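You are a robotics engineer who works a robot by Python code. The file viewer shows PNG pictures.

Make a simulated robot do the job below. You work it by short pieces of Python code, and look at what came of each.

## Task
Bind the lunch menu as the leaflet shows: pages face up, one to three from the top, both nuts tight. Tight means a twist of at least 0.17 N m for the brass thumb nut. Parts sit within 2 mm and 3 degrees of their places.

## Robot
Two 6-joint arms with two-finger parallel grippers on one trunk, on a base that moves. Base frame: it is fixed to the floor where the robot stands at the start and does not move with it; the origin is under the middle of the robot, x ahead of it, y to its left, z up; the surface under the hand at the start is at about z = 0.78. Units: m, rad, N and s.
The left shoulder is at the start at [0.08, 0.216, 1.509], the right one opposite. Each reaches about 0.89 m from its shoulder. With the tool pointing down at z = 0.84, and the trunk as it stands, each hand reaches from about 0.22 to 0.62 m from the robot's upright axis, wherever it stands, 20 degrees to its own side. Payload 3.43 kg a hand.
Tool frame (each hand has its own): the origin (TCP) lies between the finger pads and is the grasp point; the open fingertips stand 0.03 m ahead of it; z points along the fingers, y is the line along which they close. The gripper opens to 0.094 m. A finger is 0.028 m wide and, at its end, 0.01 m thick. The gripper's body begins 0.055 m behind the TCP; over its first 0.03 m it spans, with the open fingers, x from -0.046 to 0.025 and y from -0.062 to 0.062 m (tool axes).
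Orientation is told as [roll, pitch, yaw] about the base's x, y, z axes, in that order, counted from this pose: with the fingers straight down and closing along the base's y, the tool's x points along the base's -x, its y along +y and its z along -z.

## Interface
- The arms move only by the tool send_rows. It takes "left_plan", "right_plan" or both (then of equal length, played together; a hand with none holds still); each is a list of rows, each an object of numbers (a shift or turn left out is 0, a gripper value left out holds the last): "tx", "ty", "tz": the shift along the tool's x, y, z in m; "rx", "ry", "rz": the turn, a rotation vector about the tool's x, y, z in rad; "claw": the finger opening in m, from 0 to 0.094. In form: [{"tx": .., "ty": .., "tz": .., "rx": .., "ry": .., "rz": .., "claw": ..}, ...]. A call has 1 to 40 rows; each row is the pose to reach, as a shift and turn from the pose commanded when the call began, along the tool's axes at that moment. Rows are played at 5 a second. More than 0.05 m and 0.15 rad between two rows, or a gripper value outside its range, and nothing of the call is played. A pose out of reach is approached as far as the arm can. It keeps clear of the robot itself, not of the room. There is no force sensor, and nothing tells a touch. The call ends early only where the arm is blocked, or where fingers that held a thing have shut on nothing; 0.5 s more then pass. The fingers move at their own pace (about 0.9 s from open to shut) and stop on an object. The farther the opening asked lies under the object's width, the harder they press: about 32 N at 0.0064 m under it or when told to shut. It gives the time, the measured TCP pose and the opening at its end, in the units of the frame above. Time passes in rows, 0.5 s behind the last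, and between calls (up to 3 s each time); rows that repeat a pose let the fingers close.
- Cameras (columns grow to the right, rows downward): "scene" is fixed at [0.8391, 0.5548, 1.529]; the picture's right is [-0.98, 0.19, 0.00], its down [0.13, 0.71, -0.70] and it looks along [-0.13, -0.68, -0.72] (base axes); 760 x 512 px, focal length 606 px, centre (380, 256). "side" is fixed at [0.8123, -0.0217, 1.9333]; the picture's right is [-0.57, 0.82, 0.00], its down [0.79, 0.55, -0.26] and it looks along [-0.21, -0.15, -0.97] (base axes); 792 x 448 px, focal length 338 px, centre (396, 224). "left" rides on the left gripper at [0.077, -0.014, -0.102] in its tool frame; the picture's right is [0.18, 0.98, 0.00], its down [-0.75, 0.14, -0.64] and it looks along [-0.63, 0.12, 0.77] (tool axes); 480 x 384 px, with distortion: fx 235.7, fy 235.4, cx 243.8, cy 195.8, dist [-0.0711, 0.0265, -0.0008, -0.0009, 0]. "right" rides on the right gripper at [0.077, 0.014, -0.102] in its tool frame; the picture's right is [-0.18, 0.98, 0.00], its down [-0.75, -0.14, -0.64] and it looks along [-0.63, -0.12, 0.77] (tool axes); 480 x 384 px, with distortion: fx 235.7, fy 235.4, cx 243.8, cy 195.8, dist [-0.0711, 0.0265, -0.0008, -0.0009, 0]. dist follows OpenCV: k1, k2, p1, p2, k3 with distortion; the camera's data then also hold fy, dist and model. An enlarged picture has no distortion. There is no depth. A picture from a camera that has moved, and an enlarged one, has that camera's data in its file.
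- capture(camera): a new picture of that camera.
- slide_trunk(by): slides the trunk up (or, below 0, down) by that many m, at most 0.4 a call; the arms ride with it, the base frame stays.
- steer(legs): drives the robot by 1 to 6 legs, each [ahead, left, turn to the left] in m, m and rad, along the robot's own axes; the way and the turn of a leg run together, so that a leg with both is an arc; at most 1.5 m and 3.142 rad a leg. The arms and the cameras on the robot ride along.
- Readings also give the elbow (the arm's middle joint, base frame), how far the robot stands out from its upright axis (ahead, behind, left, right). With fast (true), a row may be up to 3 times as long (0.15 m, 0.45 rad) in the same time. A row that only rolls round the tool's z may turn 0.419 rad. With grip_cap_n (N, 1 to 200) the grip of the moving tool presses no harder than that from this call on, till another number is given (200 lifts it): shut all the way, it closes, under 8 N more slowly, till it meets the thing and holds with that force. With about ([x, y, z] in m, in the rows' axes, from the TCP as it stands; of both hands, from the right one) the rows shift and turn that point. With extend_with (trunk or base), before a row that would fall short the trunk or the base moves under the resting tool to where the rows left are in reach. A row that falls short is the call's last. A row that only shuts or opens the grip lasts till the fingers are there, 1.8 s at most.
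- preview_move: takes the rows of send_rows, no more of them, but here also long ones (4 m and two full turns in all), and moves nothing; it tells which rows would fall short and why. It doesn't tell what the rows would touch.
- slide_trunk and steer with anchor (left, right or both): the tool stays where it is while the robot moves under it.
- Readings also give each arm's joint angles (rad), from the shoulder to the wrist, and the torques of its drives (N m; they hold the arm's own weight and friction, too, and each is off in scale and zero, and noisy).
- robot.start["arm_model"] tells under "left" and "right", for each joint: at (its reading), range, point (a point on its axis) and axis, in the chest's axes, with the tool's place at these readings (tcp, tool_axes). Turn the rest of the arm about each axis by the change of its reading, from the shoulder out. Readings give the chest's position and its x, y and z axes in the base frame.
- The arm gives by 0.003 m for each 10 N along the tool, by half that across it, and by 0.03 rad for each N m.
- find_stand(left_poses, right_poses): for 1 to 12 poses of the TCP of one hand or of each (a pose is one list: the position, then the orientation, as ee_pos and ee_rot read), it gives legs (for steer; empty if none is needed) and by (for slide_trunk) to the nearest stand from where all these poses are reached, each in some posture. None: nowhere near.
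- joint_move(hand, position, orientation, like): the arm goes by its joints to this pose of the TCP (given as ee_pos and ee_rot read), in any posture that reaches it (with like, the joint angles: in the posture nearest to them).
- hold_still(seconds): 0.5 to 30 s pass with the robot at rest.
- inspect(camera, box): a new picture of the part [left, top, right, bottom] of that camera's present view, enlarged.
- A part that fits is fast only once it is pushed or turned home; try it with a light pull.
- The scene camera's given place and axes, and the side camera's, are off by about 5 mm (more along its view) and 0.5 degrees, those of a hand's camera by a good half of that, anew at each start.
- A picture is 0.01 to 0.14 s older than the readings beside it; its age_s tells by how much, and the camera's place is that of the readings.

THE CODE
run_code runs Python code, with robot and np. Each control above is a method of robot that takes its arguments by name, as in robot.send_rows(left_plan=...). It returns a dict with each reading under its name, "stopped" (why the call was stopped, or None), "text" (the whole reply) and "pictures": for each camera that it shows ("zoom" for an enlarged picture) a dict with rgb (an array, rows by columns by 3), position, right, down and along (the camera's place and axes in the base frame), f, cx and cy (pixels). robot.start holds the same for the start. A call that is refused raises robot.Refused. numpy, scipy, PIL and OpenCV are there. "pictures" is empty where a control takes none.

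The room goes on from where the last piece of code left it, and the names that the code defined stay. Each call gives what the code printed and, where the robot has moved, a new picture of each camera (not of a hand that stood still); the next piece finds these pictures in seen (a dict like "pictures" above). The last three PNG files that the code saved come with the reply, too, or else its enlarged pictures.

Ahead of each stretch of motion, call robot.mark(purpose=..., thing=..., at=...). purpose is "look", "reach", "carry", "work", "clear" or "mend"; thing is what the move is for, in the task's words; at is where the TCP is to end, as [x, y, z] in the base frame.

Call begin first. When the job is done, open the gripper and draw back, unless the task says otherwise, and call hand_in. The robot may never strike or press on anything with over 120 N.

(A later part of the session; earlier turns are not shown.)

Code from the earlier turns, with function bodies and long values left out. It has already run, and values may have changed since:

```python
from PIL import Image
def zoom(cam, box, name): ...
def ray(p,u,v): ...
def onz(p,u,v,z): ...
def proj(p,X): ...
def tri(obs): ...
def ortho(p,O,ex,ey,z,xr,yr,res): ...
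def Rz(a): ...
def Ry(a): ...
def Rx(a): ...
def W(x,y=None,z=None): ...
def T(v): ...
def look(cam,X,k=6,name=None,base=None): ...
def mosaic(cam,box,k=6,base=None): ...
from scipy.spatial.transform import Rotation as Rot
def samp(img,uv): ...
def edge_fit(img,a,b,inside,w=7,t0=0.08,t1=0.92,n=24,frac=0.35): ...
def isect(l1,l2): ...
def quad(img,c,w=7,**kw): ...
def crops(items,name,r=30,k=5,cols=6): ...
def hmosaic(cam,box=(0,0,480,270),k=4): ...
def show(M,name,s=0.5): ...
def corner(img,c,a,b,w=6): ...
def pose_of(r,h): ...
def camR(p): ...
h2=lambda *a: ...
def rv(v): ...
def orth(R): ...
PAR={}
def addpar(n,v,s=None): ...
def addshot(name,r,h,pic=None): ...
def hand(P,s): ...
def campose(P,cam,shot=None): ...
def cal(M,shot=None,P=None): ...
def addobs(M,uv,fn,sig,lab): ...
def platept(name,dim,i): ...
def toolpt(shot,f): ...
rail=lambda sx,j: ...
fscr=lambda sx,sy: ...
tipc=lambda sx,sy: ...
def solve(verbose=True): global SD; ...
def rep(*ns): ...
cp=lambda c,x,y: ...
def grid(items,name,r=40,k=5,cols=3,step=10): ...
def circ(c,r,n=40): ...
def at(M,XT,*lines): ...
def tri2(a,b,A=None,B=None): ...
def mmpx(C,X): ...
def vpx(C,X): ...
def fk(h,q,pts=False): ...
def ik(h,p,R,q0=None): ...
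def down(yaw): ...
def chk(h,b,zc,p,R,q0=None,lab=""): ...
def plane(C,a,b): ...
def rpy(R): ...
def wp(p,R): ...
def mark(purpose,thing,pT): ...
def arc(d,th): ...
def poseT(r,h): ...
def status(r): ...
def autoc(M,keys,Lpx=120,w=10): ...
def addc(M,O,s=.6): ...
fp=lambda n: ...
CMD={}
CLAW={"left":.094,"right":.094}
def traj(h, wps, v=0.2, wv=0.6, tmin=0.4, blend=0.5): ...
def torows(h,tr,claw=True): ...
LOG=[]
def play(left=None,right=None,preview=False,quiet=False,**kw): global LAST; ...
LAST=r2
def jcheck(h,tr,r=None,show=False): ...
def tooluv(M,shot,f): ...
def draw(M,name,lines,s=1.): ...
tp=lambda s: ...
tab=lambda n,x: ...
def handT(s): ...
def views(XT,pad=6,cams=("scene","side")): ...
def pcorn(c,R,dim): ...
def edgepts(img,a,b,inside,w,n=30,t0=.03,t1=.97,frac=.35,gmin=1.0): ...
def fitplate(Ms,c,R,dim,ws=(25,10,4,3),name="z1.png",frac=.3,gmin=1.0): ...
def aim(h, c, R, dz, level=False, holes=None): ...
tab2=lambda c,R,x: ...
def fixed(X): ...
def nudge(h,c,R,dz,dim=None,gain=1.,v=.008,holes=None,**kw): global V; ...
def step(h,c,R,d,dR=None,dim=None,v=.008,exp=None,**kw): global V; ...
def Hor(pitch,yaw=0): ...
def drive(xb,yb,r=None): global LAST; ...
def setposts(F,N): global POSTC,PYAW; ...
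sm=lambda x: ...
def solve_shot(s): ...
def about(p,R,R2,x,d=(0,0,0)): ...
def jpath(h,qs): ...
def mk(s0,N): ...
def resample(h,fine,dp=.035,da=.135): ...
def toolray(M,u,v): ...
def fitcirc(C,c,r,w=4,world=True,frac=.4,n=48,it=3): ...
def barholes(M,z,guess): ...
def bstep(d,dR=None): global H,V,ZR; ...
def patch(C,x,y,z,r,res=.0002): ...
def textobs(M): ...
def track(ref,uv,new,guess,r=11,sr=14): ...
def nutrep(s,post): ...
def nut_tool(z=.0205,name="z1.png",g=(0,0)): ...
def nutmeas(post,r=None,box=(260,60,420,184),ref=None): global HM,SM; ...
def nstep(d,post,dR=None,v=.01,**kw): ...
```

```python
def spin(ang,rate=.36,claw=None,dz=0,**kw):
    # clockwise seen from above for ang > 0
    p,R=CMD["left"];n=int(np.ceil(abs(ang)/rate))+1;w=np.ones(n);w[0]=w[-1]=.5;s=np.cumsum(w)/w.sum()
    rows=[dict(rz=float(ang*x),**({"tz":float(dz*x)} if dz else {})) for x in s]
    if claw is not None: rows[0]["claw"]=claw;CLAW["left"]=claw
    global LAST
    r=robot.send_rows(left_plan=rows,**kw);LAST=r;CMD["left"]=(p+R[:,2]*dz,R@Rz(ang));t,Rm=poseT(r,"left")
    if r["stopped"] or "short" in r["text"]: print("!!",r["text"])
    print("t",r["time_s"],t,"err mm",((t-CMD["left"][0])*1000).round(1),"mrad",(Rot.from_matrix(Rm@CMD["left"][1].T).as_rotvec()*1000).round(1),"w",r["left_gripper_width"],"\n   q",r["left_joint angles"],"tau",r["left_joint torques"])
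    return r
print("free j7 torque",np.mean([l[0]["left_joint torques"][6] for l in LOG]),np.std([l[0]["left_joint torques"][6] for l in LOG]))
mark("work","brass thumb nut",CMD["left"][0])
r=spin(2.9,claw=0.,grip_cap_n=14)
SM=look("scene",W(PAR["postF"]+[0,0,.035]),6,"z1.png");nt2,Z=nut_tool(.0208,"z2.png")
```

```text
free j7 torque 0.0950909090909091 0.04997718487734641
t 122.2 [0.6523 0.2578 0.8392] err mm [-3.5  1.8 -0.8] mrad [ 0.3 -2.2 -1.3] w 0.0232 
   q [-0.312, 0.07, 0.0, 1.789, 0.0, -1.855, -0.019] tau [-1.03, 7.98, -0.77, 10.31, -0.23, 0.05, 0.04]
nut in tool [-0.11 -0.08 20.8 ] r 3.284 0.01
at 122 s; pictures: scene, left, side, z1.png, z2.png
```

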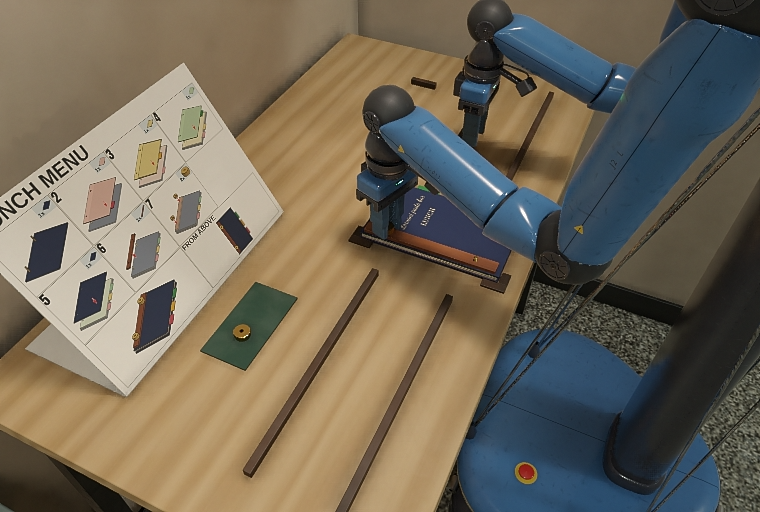

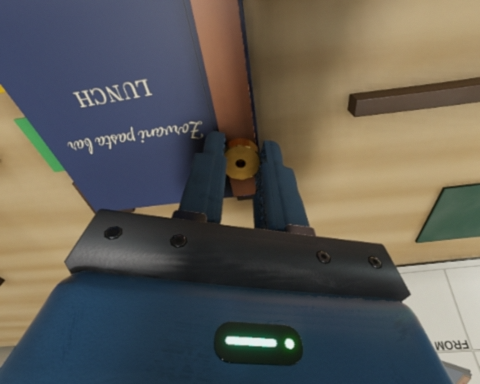

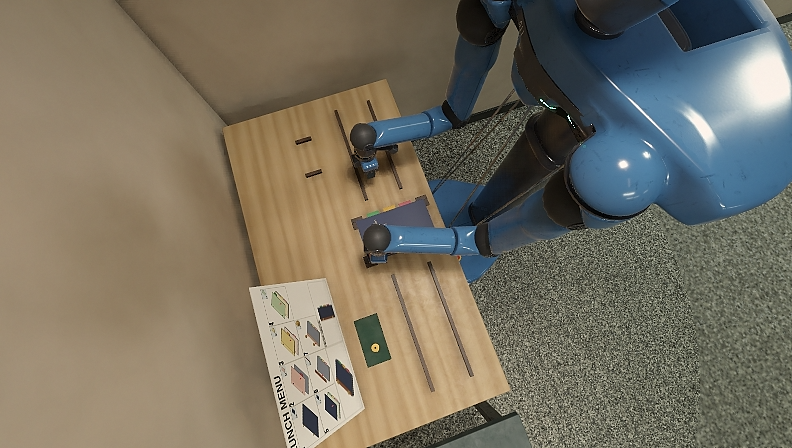

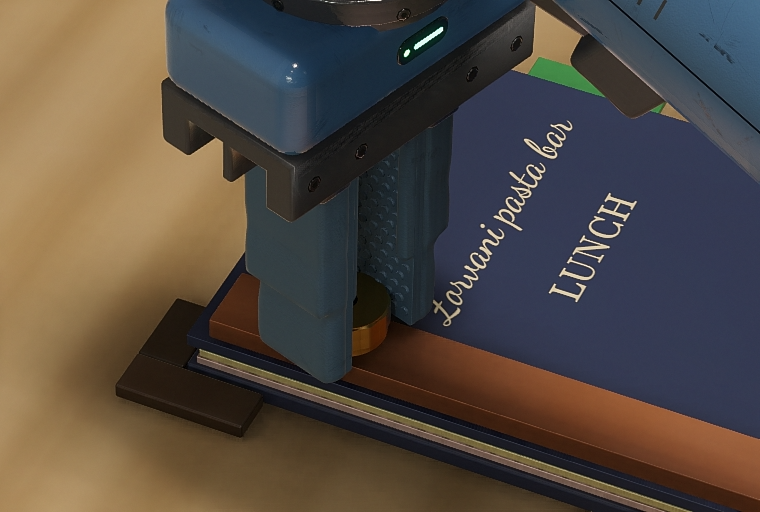

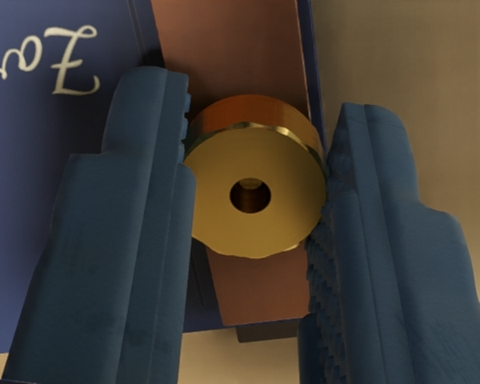

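```python
def holez():
    p=robot.inspect(camera="left",box=[200,131,280,195])["pictures"]["zoom"];HZ.append(p["rgb"])
    grid([(h,(244,196)) for h in HZ[-8:]],"z2.png",r=40,k=4,cols=4)
HZ=[];holez()
try: r=spin(2.9,dz=.0006)
except robot.Refused as e: print(e);r=spin(2.9)
SM=look("scene",W(PAR["postF"]+[0,0,.035]),6,"z1.png");holez();Z=zoom("left",[178,115,298,211],"z3.png")
```

```text
t 124.6 [0.6529 0.2577 0.8387] err mm [-2.9  1.6 -0.7] mrad [ 1.9 -1.2 -6.5] w 0.0232 
   q [-0.312, 0.072, 0.0, 1.784, -0.002, -1.854, -2.922] tau [0.14, 7.94, -0.55, 8.24, -0.13, 0.07, 0.12]
at 125 s; pictures: scene, left, side, z1.png, z2.png, z3.png
```

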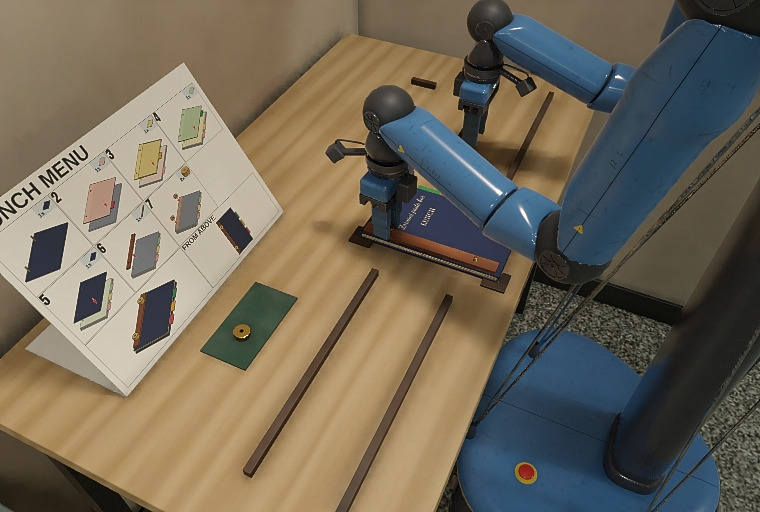

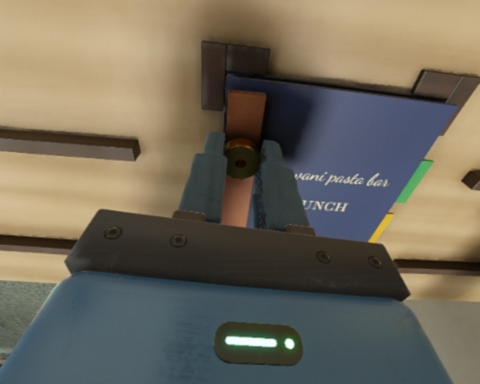

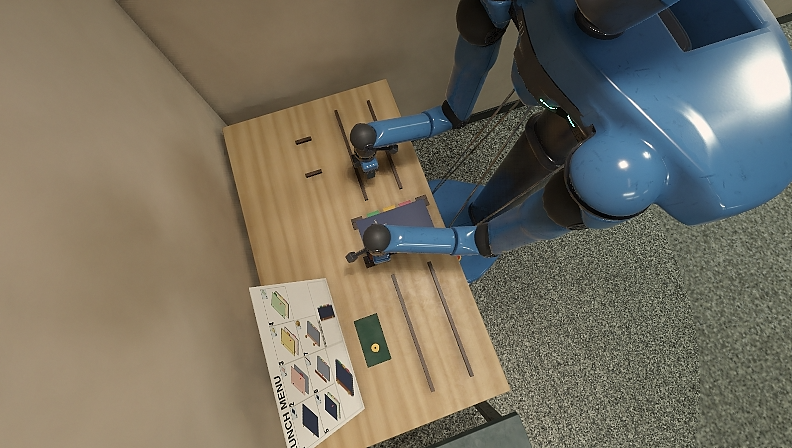

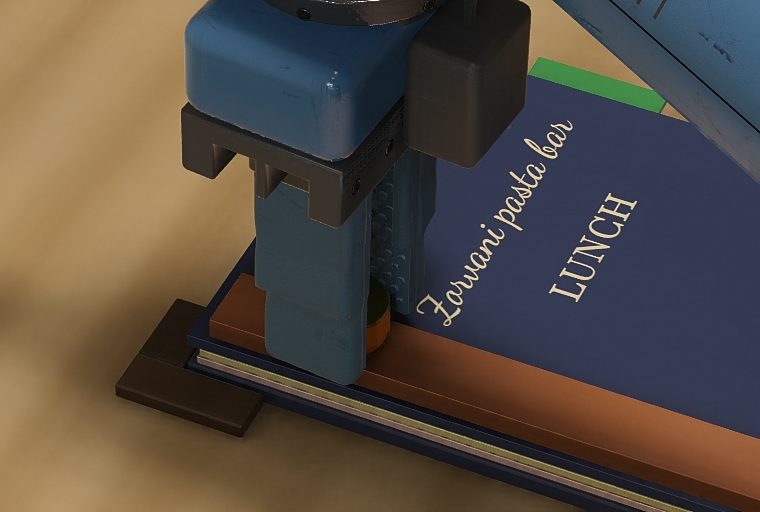

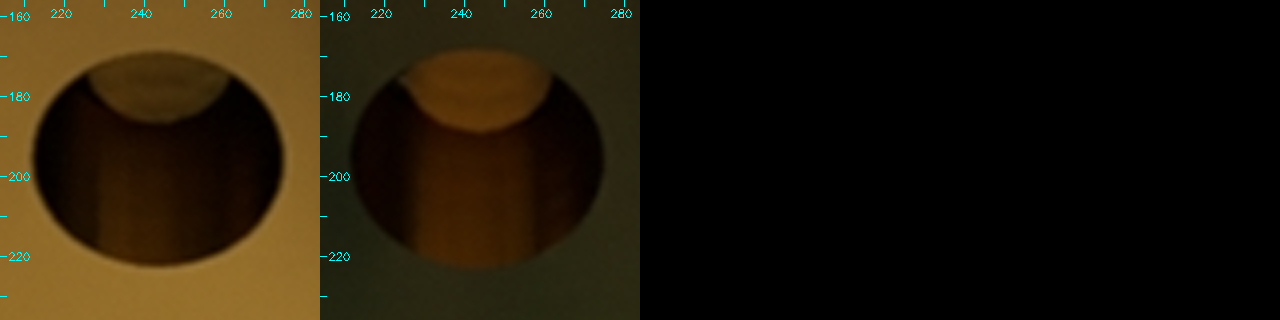

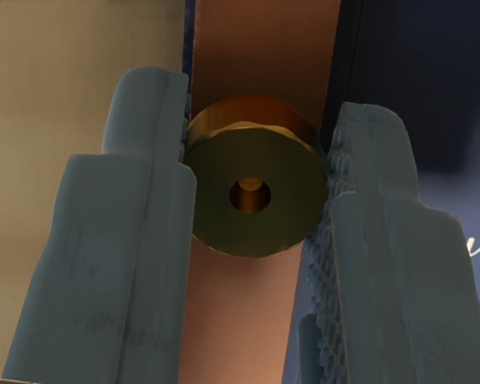

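```python
def claw(w,**kw):
    global LAST
    LAST=robot.send_rows(left_plan=[dict(claw=w)],**kw);CLAW["left"]=w;print("claw",LAST["left_gripper_width"],LAST["stopped"],"tau7",LAST["left_joint torques"][6]);return LAST
claw(.034)
if LAST["left_gripper_width"]>.031:
    spin(-11*np.pi/6,rate=.41,dz=-.0018)
    claw(0.)
    Z=zoom("left",[178,115,298,211],"z1.png");holez()
    if .022<LAST["left_gripper_width"]<.027:
        spin(2.88,dz=.0005);holez();Z=zoom("left",[178,115,298,211],"z3.png")
```

```text
claw 0.0341 None tau7 0.22
t 129.0 [0.654  0.2584 0.8377] err mm [-1.8  2.3 -3.5] mrad [0.1 3.6 1.1] w 0.0341 
   q [-0.309, 0.07, 0.0, 1.787, 0.0, -1.859, 2.841] tau [-0.75, 8.99, -0.38, 9.05, -0.15, -0.04, 0.15]
claw 0.0225 None tau7 0.03
t 132.9 [0.6535 0.2567 0.8372] err mm [-2.3  0.7 -3.5] mrad [-1.5  1.6 -5.9] w 0.0225 
   q [-0.314, 0.072, 0.0, 1.784, -0.002, -1.857, -0.038] tau [-0.84, 9.66, -1.04, 10.49, -0.26, -0.1, 0.12]
at 133 s; pictures: scene, left, side, z1.png, z2.png, z3.png
```

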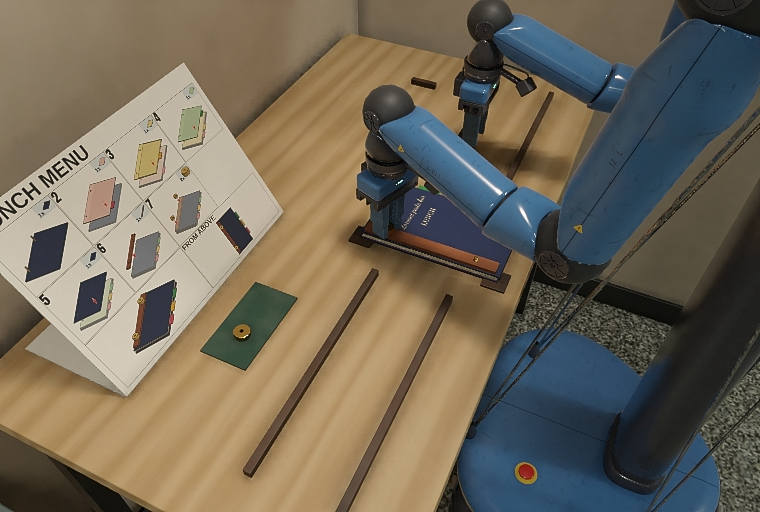

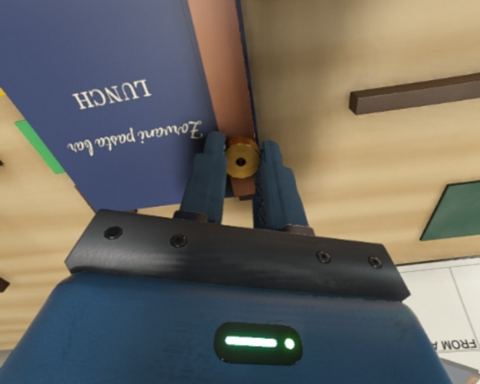

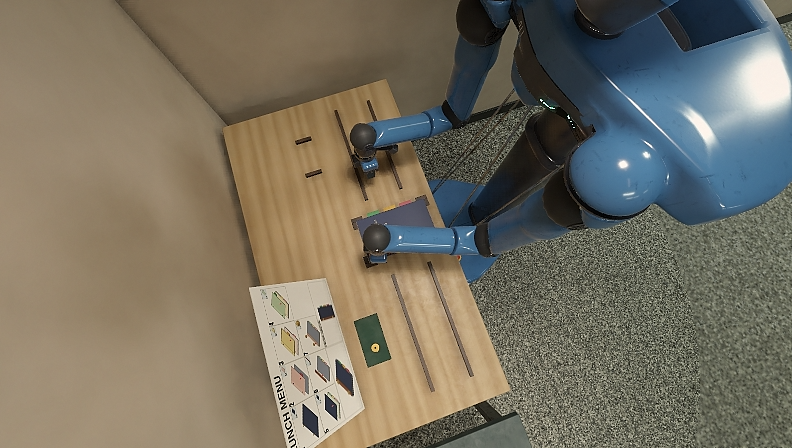

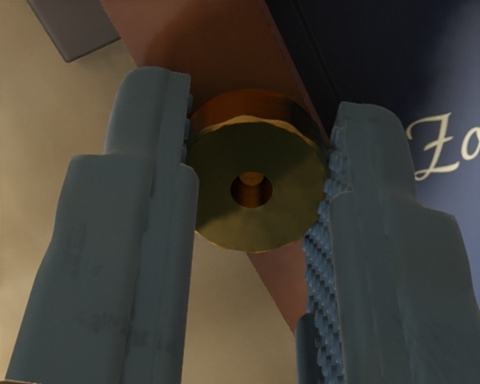

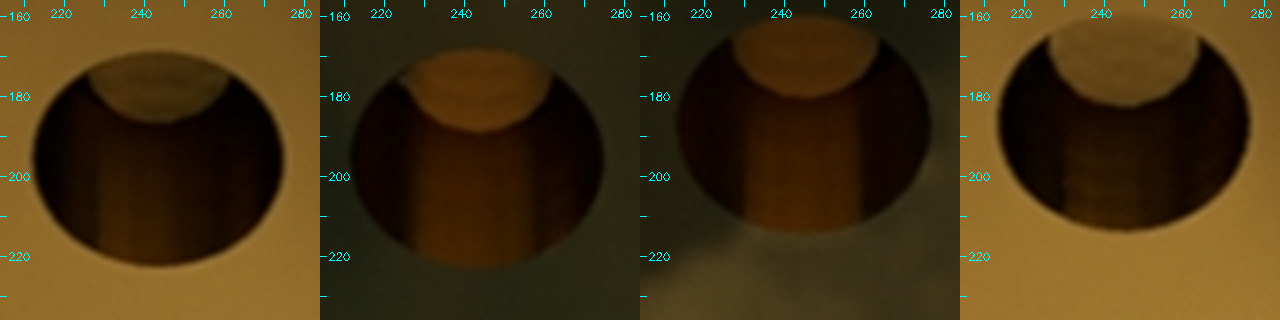

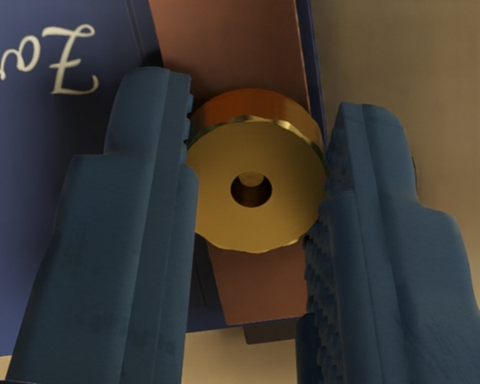

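```python
r=spin(2.88,dz=.0005);holez()
if r["left_joint torques"][6]>-.05:
    claw(.034)
    if LAST["left_gripper_width"]>.031:
        spin(-11*np.pi/6,rate=.41)
        SM=look("scene",W(PAR["postF"]+[0,0,.02]),6);holez()
        cn,rr,e=fitcirc(cal(SM),PAR["postF"]+[.0007,0,.0035],.00325,w=4);print(cn,rr,e)
        grid([at(SM,PAR["postF"]+[0,0,-.003],circ(cn,rr))],"z1.png",r=130,k=4,cols=1)
        Z=zoom("left",[178,115,298,211],"z3.png")
```

```text
t 135.0 [0.6531 0.2602 0.839 ] err mm [-2.7  4.2 -1.2] mrad [ 1.1  0.9 -3.1] w 0.0225 
   q [-0.312, 0.072, 0.0, 1.784, -0.002, -1.855, -2.92] tau [-0.23, 9.7, -0.36, 10.91, -0.21, 0.0, -0.02]
claw 0.0344 None tau7 0.08
t 139.9 [0.6528 0.257  0.8379] err mm [-3.   0.9 -2.3] mrad [ 2.   1.1 -0.5] w 0.0344 
   q [-0.314, 0.07, 0.0, 1.785, 0.0, -1.857, 2.847] tau [-0.8, 8.33, -0.63, 9.38, -0.19, 0.03, 0.12]
[0.6535 0.2562 0.8158] 0.003319052271447272 0.031193349011171417
at 140 s; pictures: scene, left, side, z2.png, z1.png, z3.png
```

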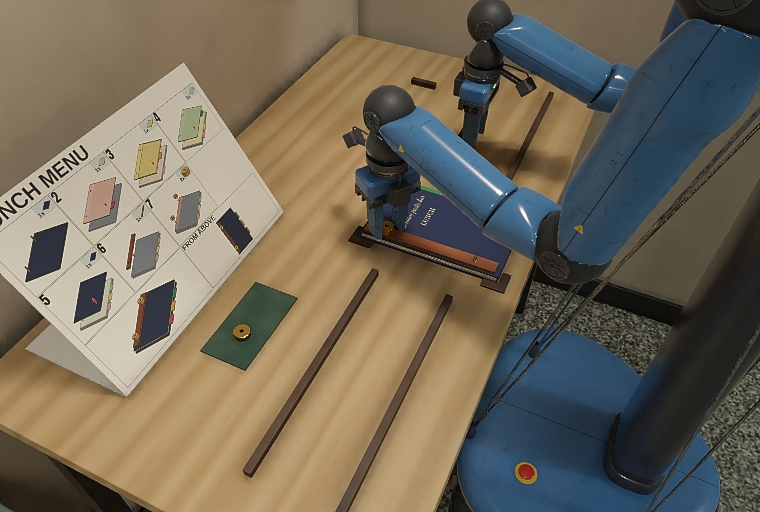

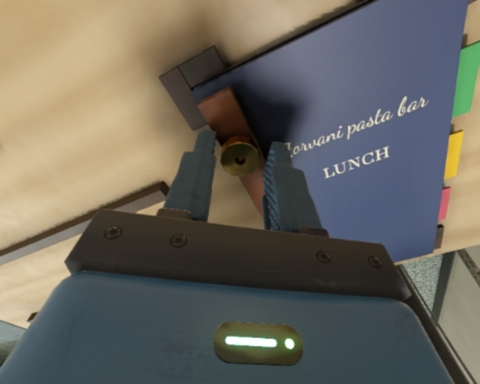

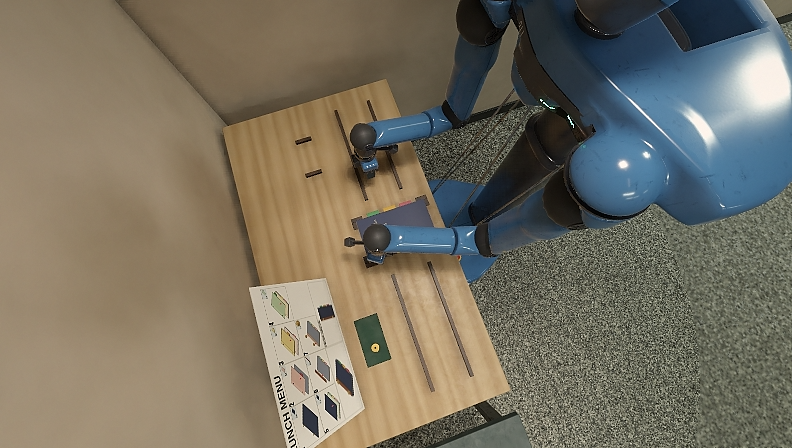

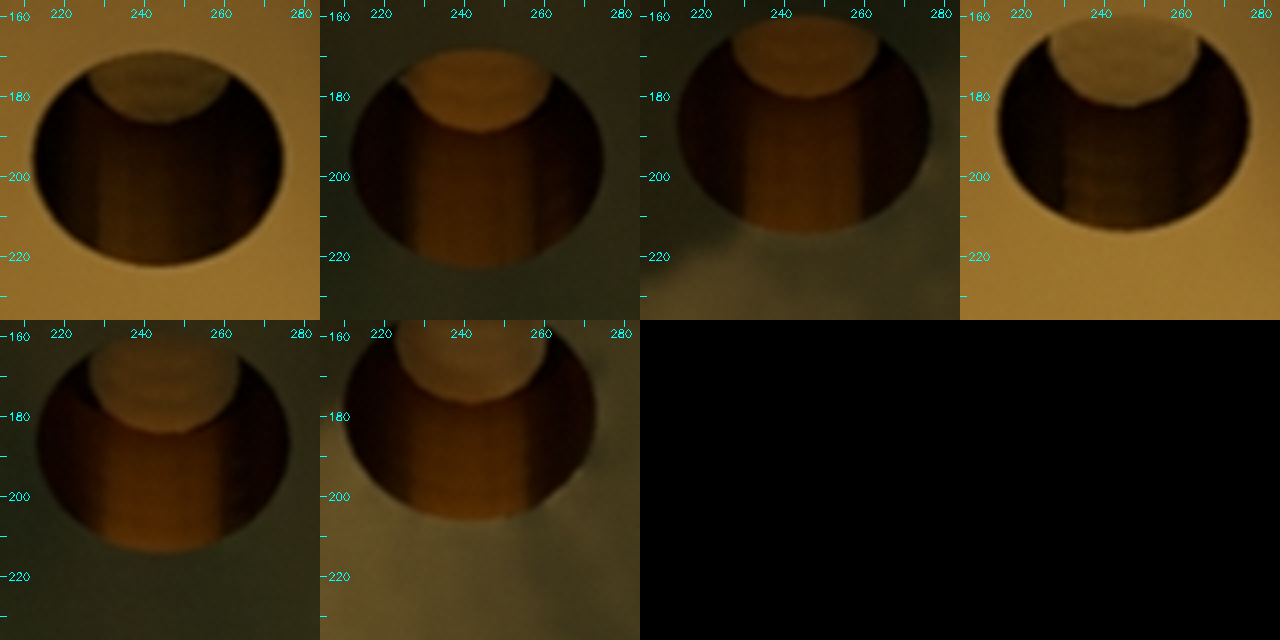

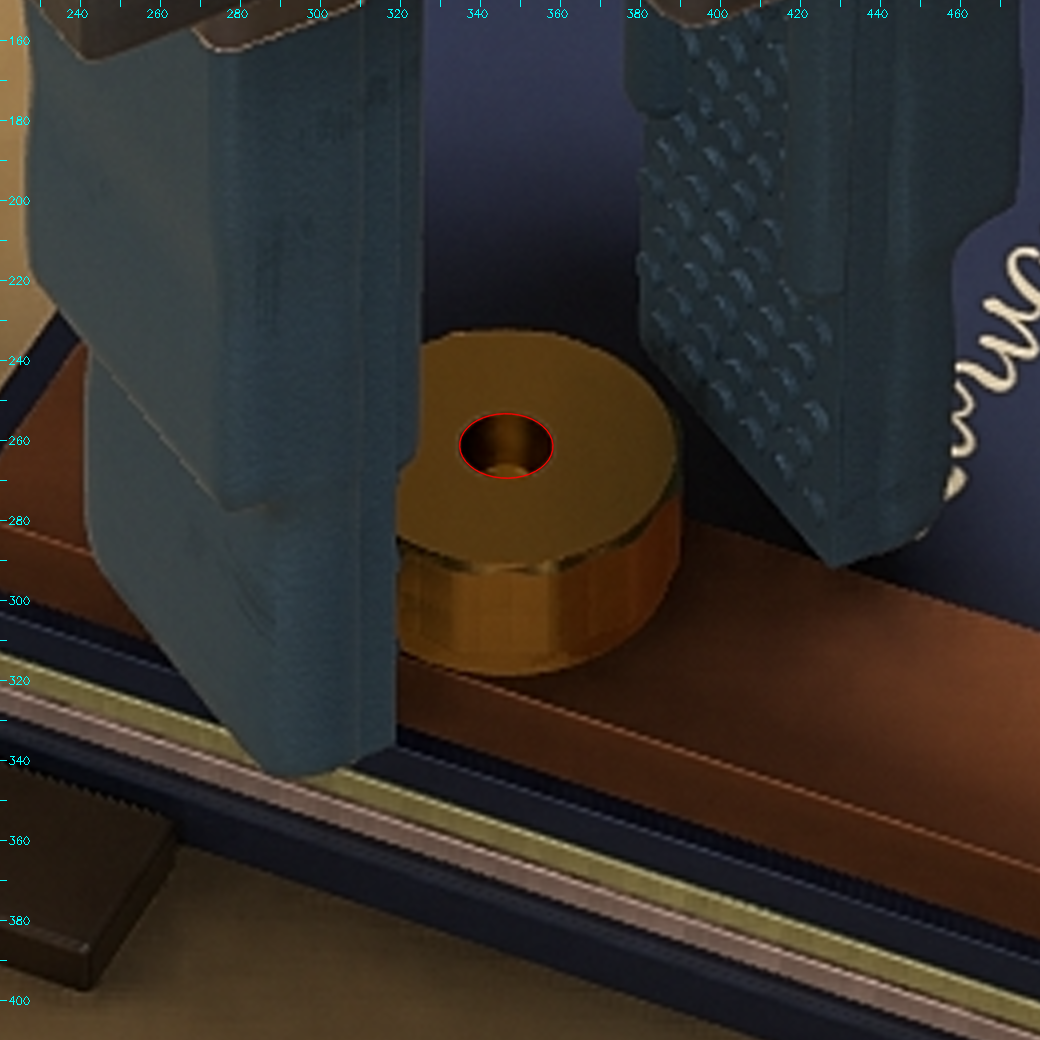

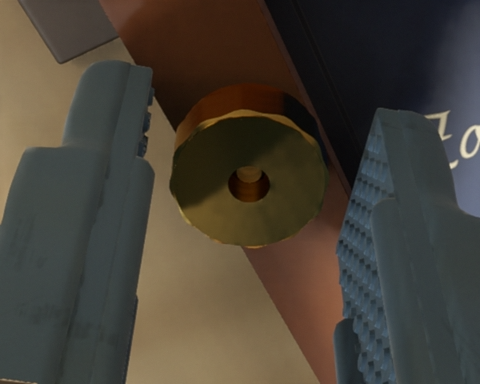

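```python
def tau(n=2):
    v=[LAST["left_joint torques"][6]]+[robot.hold_still(seconds=.5)["left_joint torques"][6] for _ in range(n)];print("   tau7",v,round(np.mean(v),3));return np.mean(v)
def nutpic():
    NP.append(robot.inspect(camera="left",box=[200,127,280,191])["pictures"]["zoom"]["rgb"])
    grid([(h,(244,200)) for h in NP[-8:]],"z3.png",r=140,k=1.1,cols=4,step=50)
NP=[]
claw(0.,grip_cap_n=14);nutpic()
turned=0
for a in(1.4,.7,.7,.7,.7,.7,.7):
    r=spin(a,dz=a/6.28*.001);turned+=a;nutpic()
    if r["stopped"] or r["left_joint torques"][6]<-.1 or (r["left_joint torques"][6]<0 and tau()<-.02): break
print("turned",turned);holez()
```

```text
claw 0.0225 None tau7 0.02
t 142.7 [0.6532 0.2577 0.839 ] err mm [-2.6  1.7 -1. ] mrad [-0.9  0.4 -6.5] w 0.0217 
   q [-0.311, 0.068, 0.0, 1.789, 0.002, -1.854, 1.436] tau [-1.5, 7.13, -0.18, 8.96, 0.11, -0.26, 0.19]
t 143.7 [0.6531 0.2572 0.8384] err mm [-2.7  1.1 -1.5] mrad [-1.9 -3.1 -6.5] w 0.0217 
   q [-0.311, 0.07, 0.0, 1.784, 0.002, -1.854, 0.735] tau [-0.43, 7.05, -0.77, 7.78, 0.11, -0.17, -0.05]
   tau7 [-0.05, -0.02, 0.06] -0.003
t 145.7 [0.6532 0.2569 0.8383] err mm [-2.6  0.9 -1.5] mrad [-6.   0.7 -8.5] w 0.0217 
   q [-0.311, 0.07, 0.0, 1.784, 0.005, -1.854, 0.035] tau [0.01, 6.42, -0.61, 8.07, -0.51, -0.4, 0.11]
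t 146.6 [0.6527 0.2569 0.8382] err mm [-3.1  0.8 -1.4] mrad [-5.   0.2 -6.5] w 0.022 
   q [-0.309, 0.068, 0.0, 1.785, 0.007, -1.852, -0.667] tau [0.24, 8.2, -0.37, 9.09, -1.0, -0.26, 0.01]
t 147.5 [0.6525 0.2571 0.8374] err mm [-3.3  1.1 -2.1] mrad [-6.7  3.7 -5.5] w 0.022 
   q [-0.311, 0.068, 0.0, 1.785, 0.007, -1.854, -1.365] tau [0.8, 6.7, -0.33, 8.38, -0.69, 0.04, 0.05]
t 148.4 [0.6518 0.2567 0.8367] err mm [-4.   0.7 -2.7] mrad [-4.9  2.2 -7.5] w 0.022 
   q [-0.309, 0.066, 0.0, 1.787, 0.007, -1.854, -2.066] tau [1.25, 8.84, -0.45, 10.19, -1.13, 0.1, 0.01]
t 149.3 [0.6516 0.2578 0.8374] err mm [-4.2  1.8 -1.9] mrad [-2.  -0.1 -4.7] w 0.0215 
   q [-0.309, 0.066, 0.0, 1.787, 0.002, -1.852, -2.763] tau [-0.44, 9.3, -0.32, 8.6, -0.15, -0.12, 0.09]
turned 5.6000000000000005
at 149 s; pictures: scene, left, side, z3.png, z2.png
```

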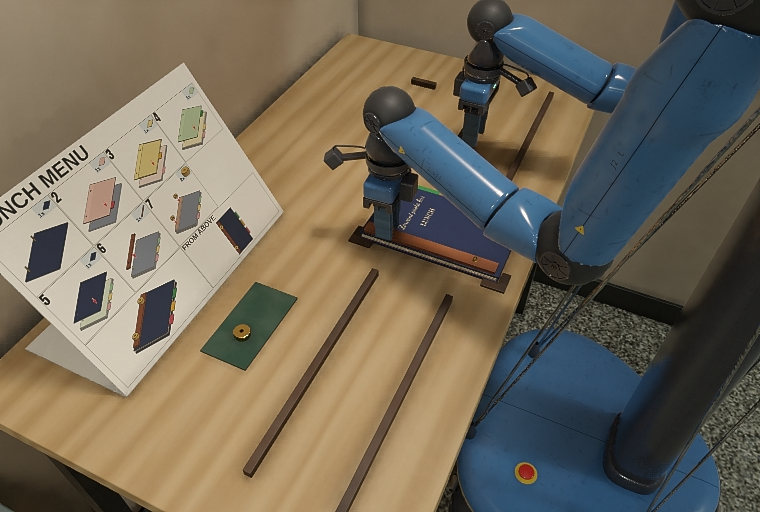

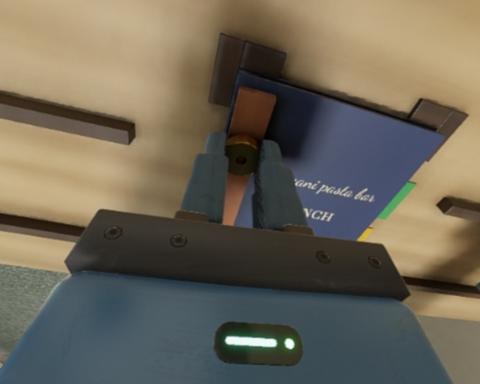

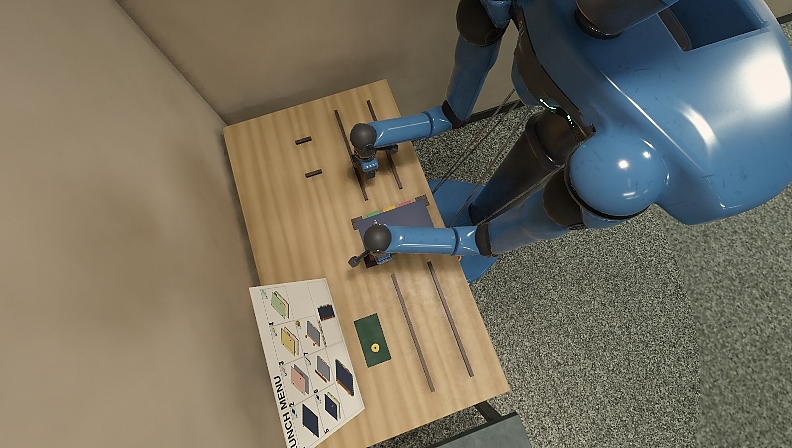

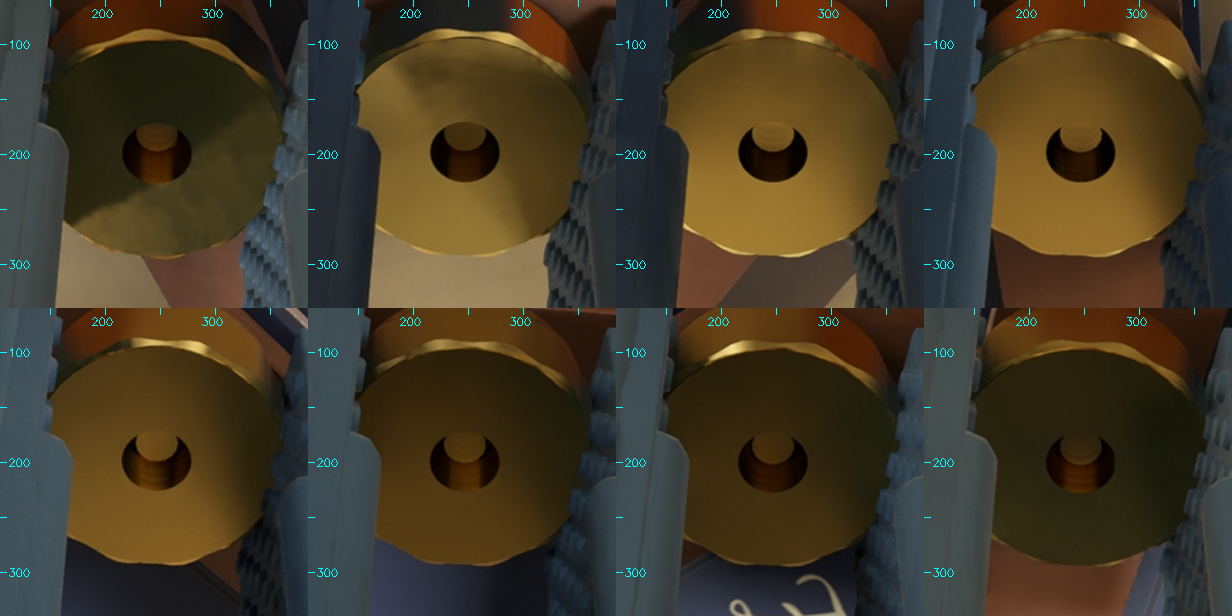

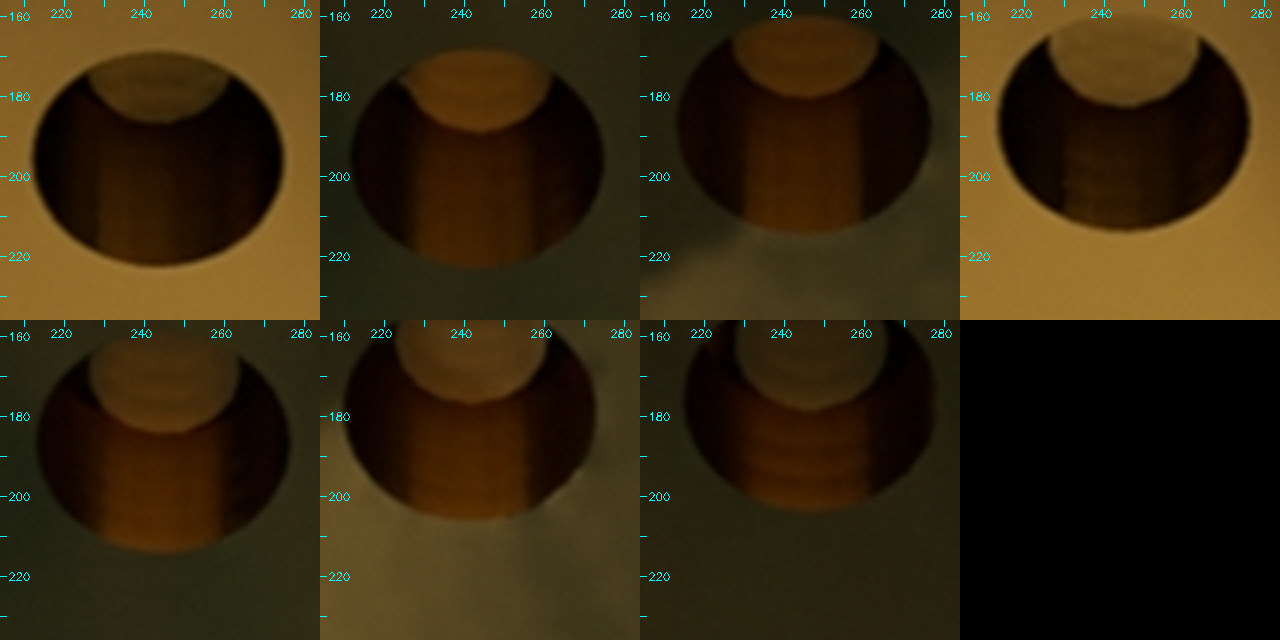

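```python
pz=robot.inspect(camera="left",box=[200,127,280,191])["pictures"]["zoom"];pz["cam"]="left"
def lobes(ims,name="z1.png"):
    rows=[]
    for im in ims:
        Ct=toolray(dict(pz,rgb=im),0,0);c,rr,e=fitcirc(Ct,onz(Ct,246,198,.022),.00325,w=12,world=False)
        a=np.radians(np.arange(0,360,.3));rad=np.arange(.0142,.0108,-.00004)
        X=c+np.stack([rad[:,None]*np.cos(a+np.pi/2),rad[:,None]*np.sin(a+np.pi/2),0*rad[:,None]*a],-1)
        u=samp(im,proj(Ct,X.reshape(-1,3)).reshape(*X.shape[:2],2));u=np.clip(u*(110/u.mean()),0,255).astype(np.uint8);u[:,::100]=(0,255,255);u[-2:]=0;rows.append(u)
    Image.fromarray(np.vstack(rows)).save(name)
lobes(NP);tau(5)
```

```text
tau7 [0.09, 0.15, 0.1, 0.06, 0.1, 0.13] 0.105
at 152 s; pictures: scene, side, z1.png
```

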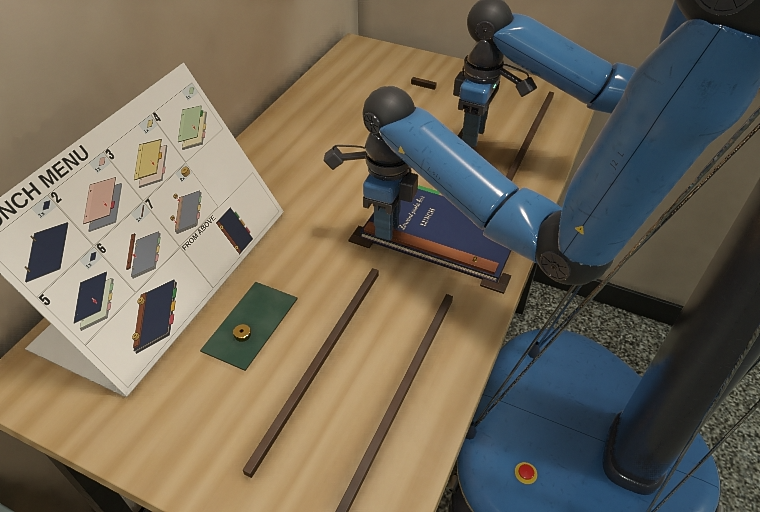

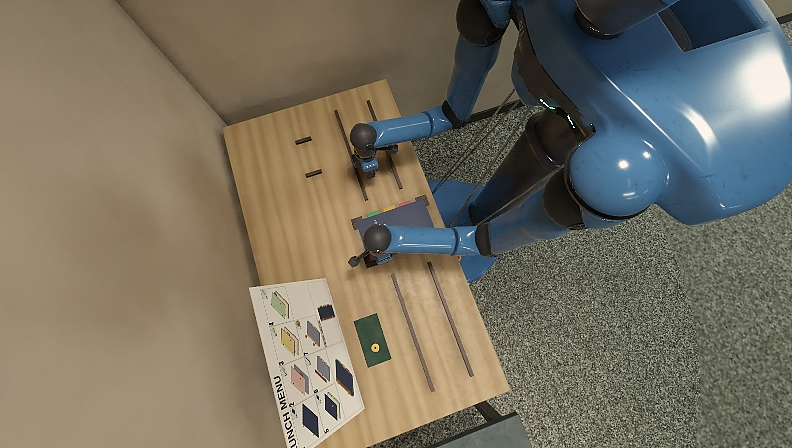

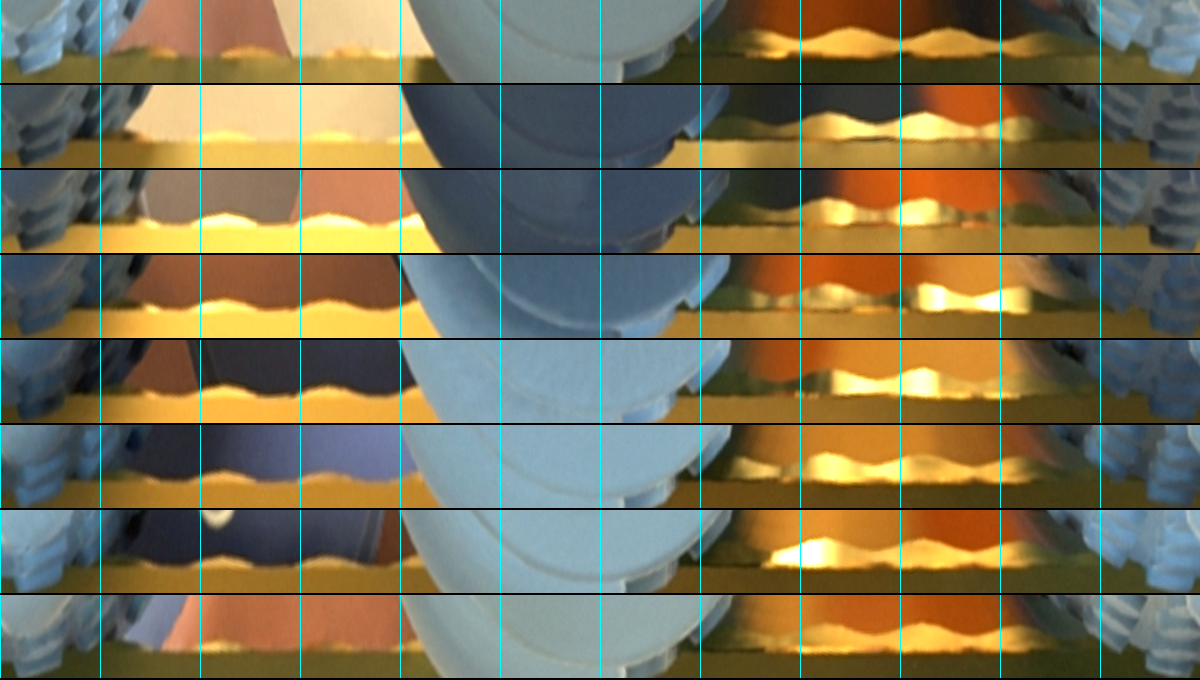

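```python
def nutxy():
    p=robot.inspect(camera="left",box=[200,127,280,191])["pictures"]["zoom"];p["cam"]="left";Ct=toolray(p,0,0)
    c,rr,e=fitcirc(Ct,onz(Ct,246,198,.022),.00325,w=14,world=False);uv=proj(Ct,c)[0];print("  nut in tool at z=22:",(c*1000).round(2),round(rr*1000,2),round(e,2))
    return ray(Ct,*uv),CMD["left"][1].copy()
def centre(obs):
    A=np.zeros((3,3));b=np.zeros(3)
    for (o,d),R in obs: o=R@o;d=R@d;M=np.eye(3)-np.outer(d,d);A+=M;b+=M@o
    X=np.linalg.solve(A,b);print("nut top - TCP mm",(X*1000).round(2));return X
claw(.034);o1=nutxy()
if LAST["left_gripper_width"]>.031:
    spin(-9*np.pi/6,rate=.41);o2=nutxy();X=centre([o1,o2])
```

```text
claw 0.0334 None tau7 0.01
  nut in tool at z=22: [ 1.32 -0.06 22.  ] 3.36 0.03
t 155.7 [0.6529 0.2582 0.837 ] err mm [-2.9  2.1 -2.3] mrad [-0.3  4.   2.1] w 0.0334 
   q [-0.309, 0.07, 0.0, 1.782, 0.002, -1.855, 1.953] tau [0.01, 8.17, -0.47, 10.02, -0.11, -0.01, 0.14]
  nut in tool at z=22: [ 3.87 -0.28 22.  ] 4.36 0.17
nut top - TCP mm [ -0.66  -0.79 -26.45]
at 156 s; pictures: scene, left, side, 607_zoom.png, 609_zoom.png
```

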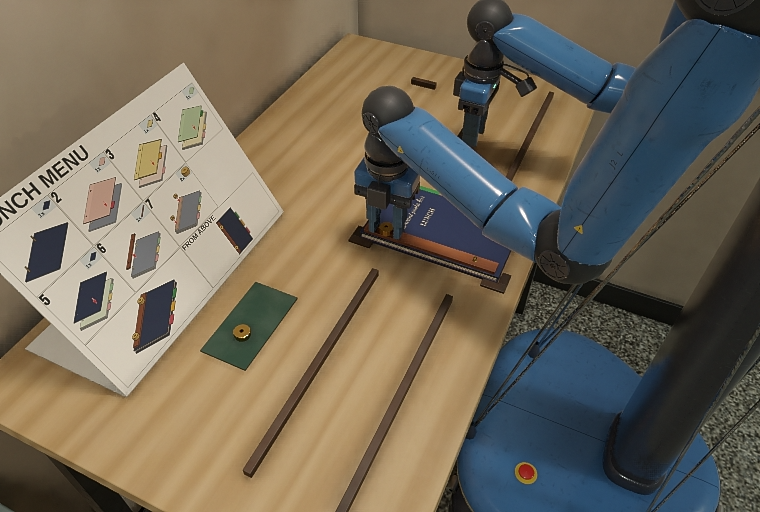

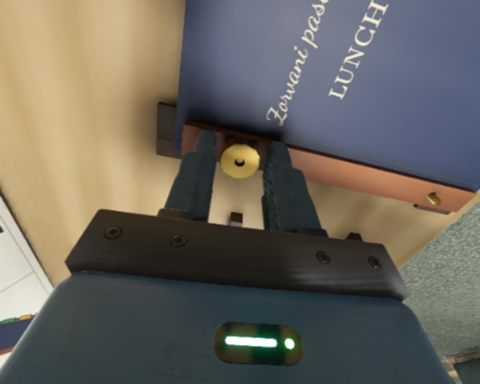

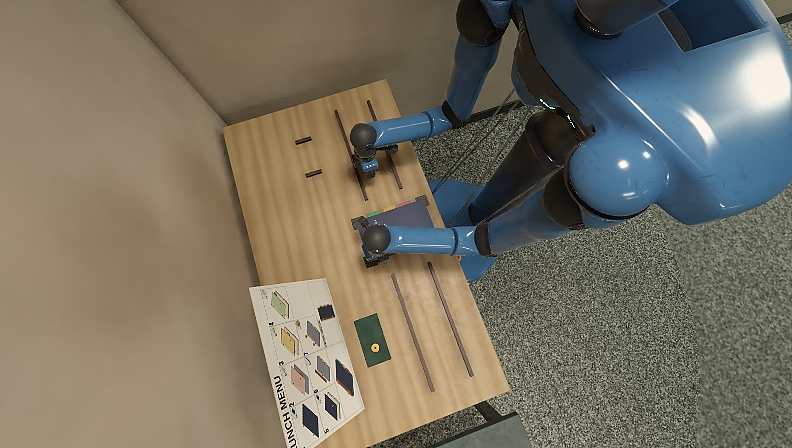

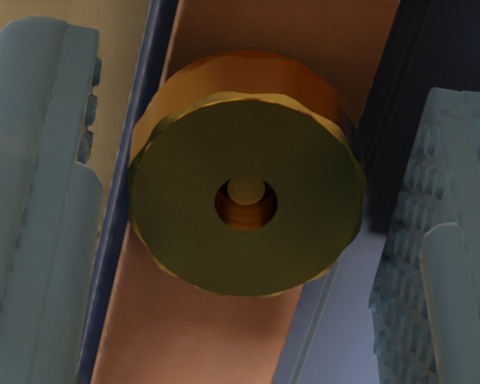

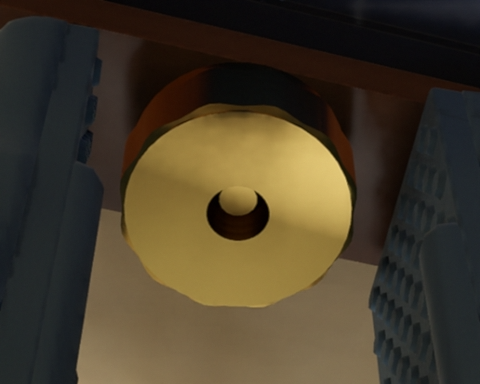

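```python
p,R=CMD["left"];p=p+[.0008,0,0]
play(left=[(p,R,.034),(p,R,0.)],grip_cap_n=16);NP=[];nutpic()
turned=0
for a in[.58]*8:
    r=spin(a);turned+=a;nutpic()
    if r["stopped"] or r["left_joint torques"][6]<-.1 or (r["left_joint torques"][6]<0.03 and tau()<0.0): break
print("turned",turned);holez();lobes(NP)
```

```text
t 157.1 rows 2 chest z 1.3486
  left [0.654  0.2574 0.8373] [0.004  0.     1.6437] err mm [-2.6  1.4 -2. ] mrad [-0.3  4.   2.1] w 0.0216 
    q [-0.311, 0.073, 0.0, 1.778, 0.002, -1.855, 1.955] tau [-0.28, 9.11, -1.04, 9.04, -0.18, -0.09, 0.09]
t 158.1 [0.6536 0.2576 0.8373] err mm [-3.   1.5 -2. ] mrad [ 2.1  5.7 -6.9] w 0.0215 
   q [-0.311, 0.073, 0.0, 1.778, 0.0, -1.857, 1.368] tau [0.18, 10.55, -0.63, 11.29, -0.55, 0.22, 0.07]
t 159.5 [0.6512 0.2577 0.8372] err mm [-5.4  1.6 -2.1] mrad [ 0.  -2.2 -1.9] w 0.0215 
   q [-0.312, 0.068, 0.0, 1.784, -0.002, -1.852, 0.792] tau [0.17, 11.88, -0.25, 10.9, -0.06, 0.61, 0.14]
t 160.5 [0.6512 0.2579 0.8371] err mm [-5.4  1.8 -2.2] mrad [ 0.2  2.  -5.9] w 0.0216 
   q [-0.311, 0.072, 0.0, 1.78, 0.0, -1.854, 0.209] tau [-0.53, 11.76, -0.53, 10.59, -0.2, 0.46, 0.08]
t 161.4 [0.652  0.2566 0.8376] err mm [-4.6  0.6 -1.7] mrad [ 3.4  1.1 -5.9] w 0.0216 
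   q [-0.316, 0.072, 0.0, 1.78, -0.003, -1.854, -0.367] tau [-0.91, 10.86, -1.17, 11.29, -0.16, 0.43, 0.05]
t 162.7 [0.6535 0.2569 0.8365] err mm [-3.1  0.8 -2.8] mrad [-1.  -0.3  0.1] w 0.0215 
   q [-0.311, 0.072, 0.0, 1.778, 0.002, -1.854, -0.946] tau [-0.3, 8.87, -0.49, 9.45, -0.03, -0.14, 0.13]
t 163.7 [0.6537 0.2566 0.8364] err mm [-2.9  0.6 -2.9] mrad [-0.2  3.2 -1.9] w 0.0215 
   q [-0.312, 0.072, 0.0, 1.778, 0.0, -1.854, -1.529] tau [-1.83, 7.54, -0.32, 8.73, 0.12, -0.25, 0.03]
t 165.0 [0.6535 0.2571 0.8356] err mm [-3.1  1.  -3.7] mrad [ 2.1 -0.8  0.1] w 0.0215 
   q [-0.312, 0.073, 0.0, 1.778, -0.002, -1.852, -2.103] tau [-0.53, 9.58, -1.12, 10.47, -0.38, -0.1, 0.2]
t 166.1 [0.6531 0.2589 0.8363] err mm [-3.5  2.8 -3. ] mrad [-1.1  0.8 -4. ] w 0.0216 
   q [-0.309, 0.07, 0.0, 1.782, 0.002, -1.852, -2.691] tau [-0.37, 9.22, -0.55, 11.44, -0.29, -0.13, 0.18]
turned 4.64
at 166 s; pictures: scene, left, side, z3.png, z2.png, z1.png
```

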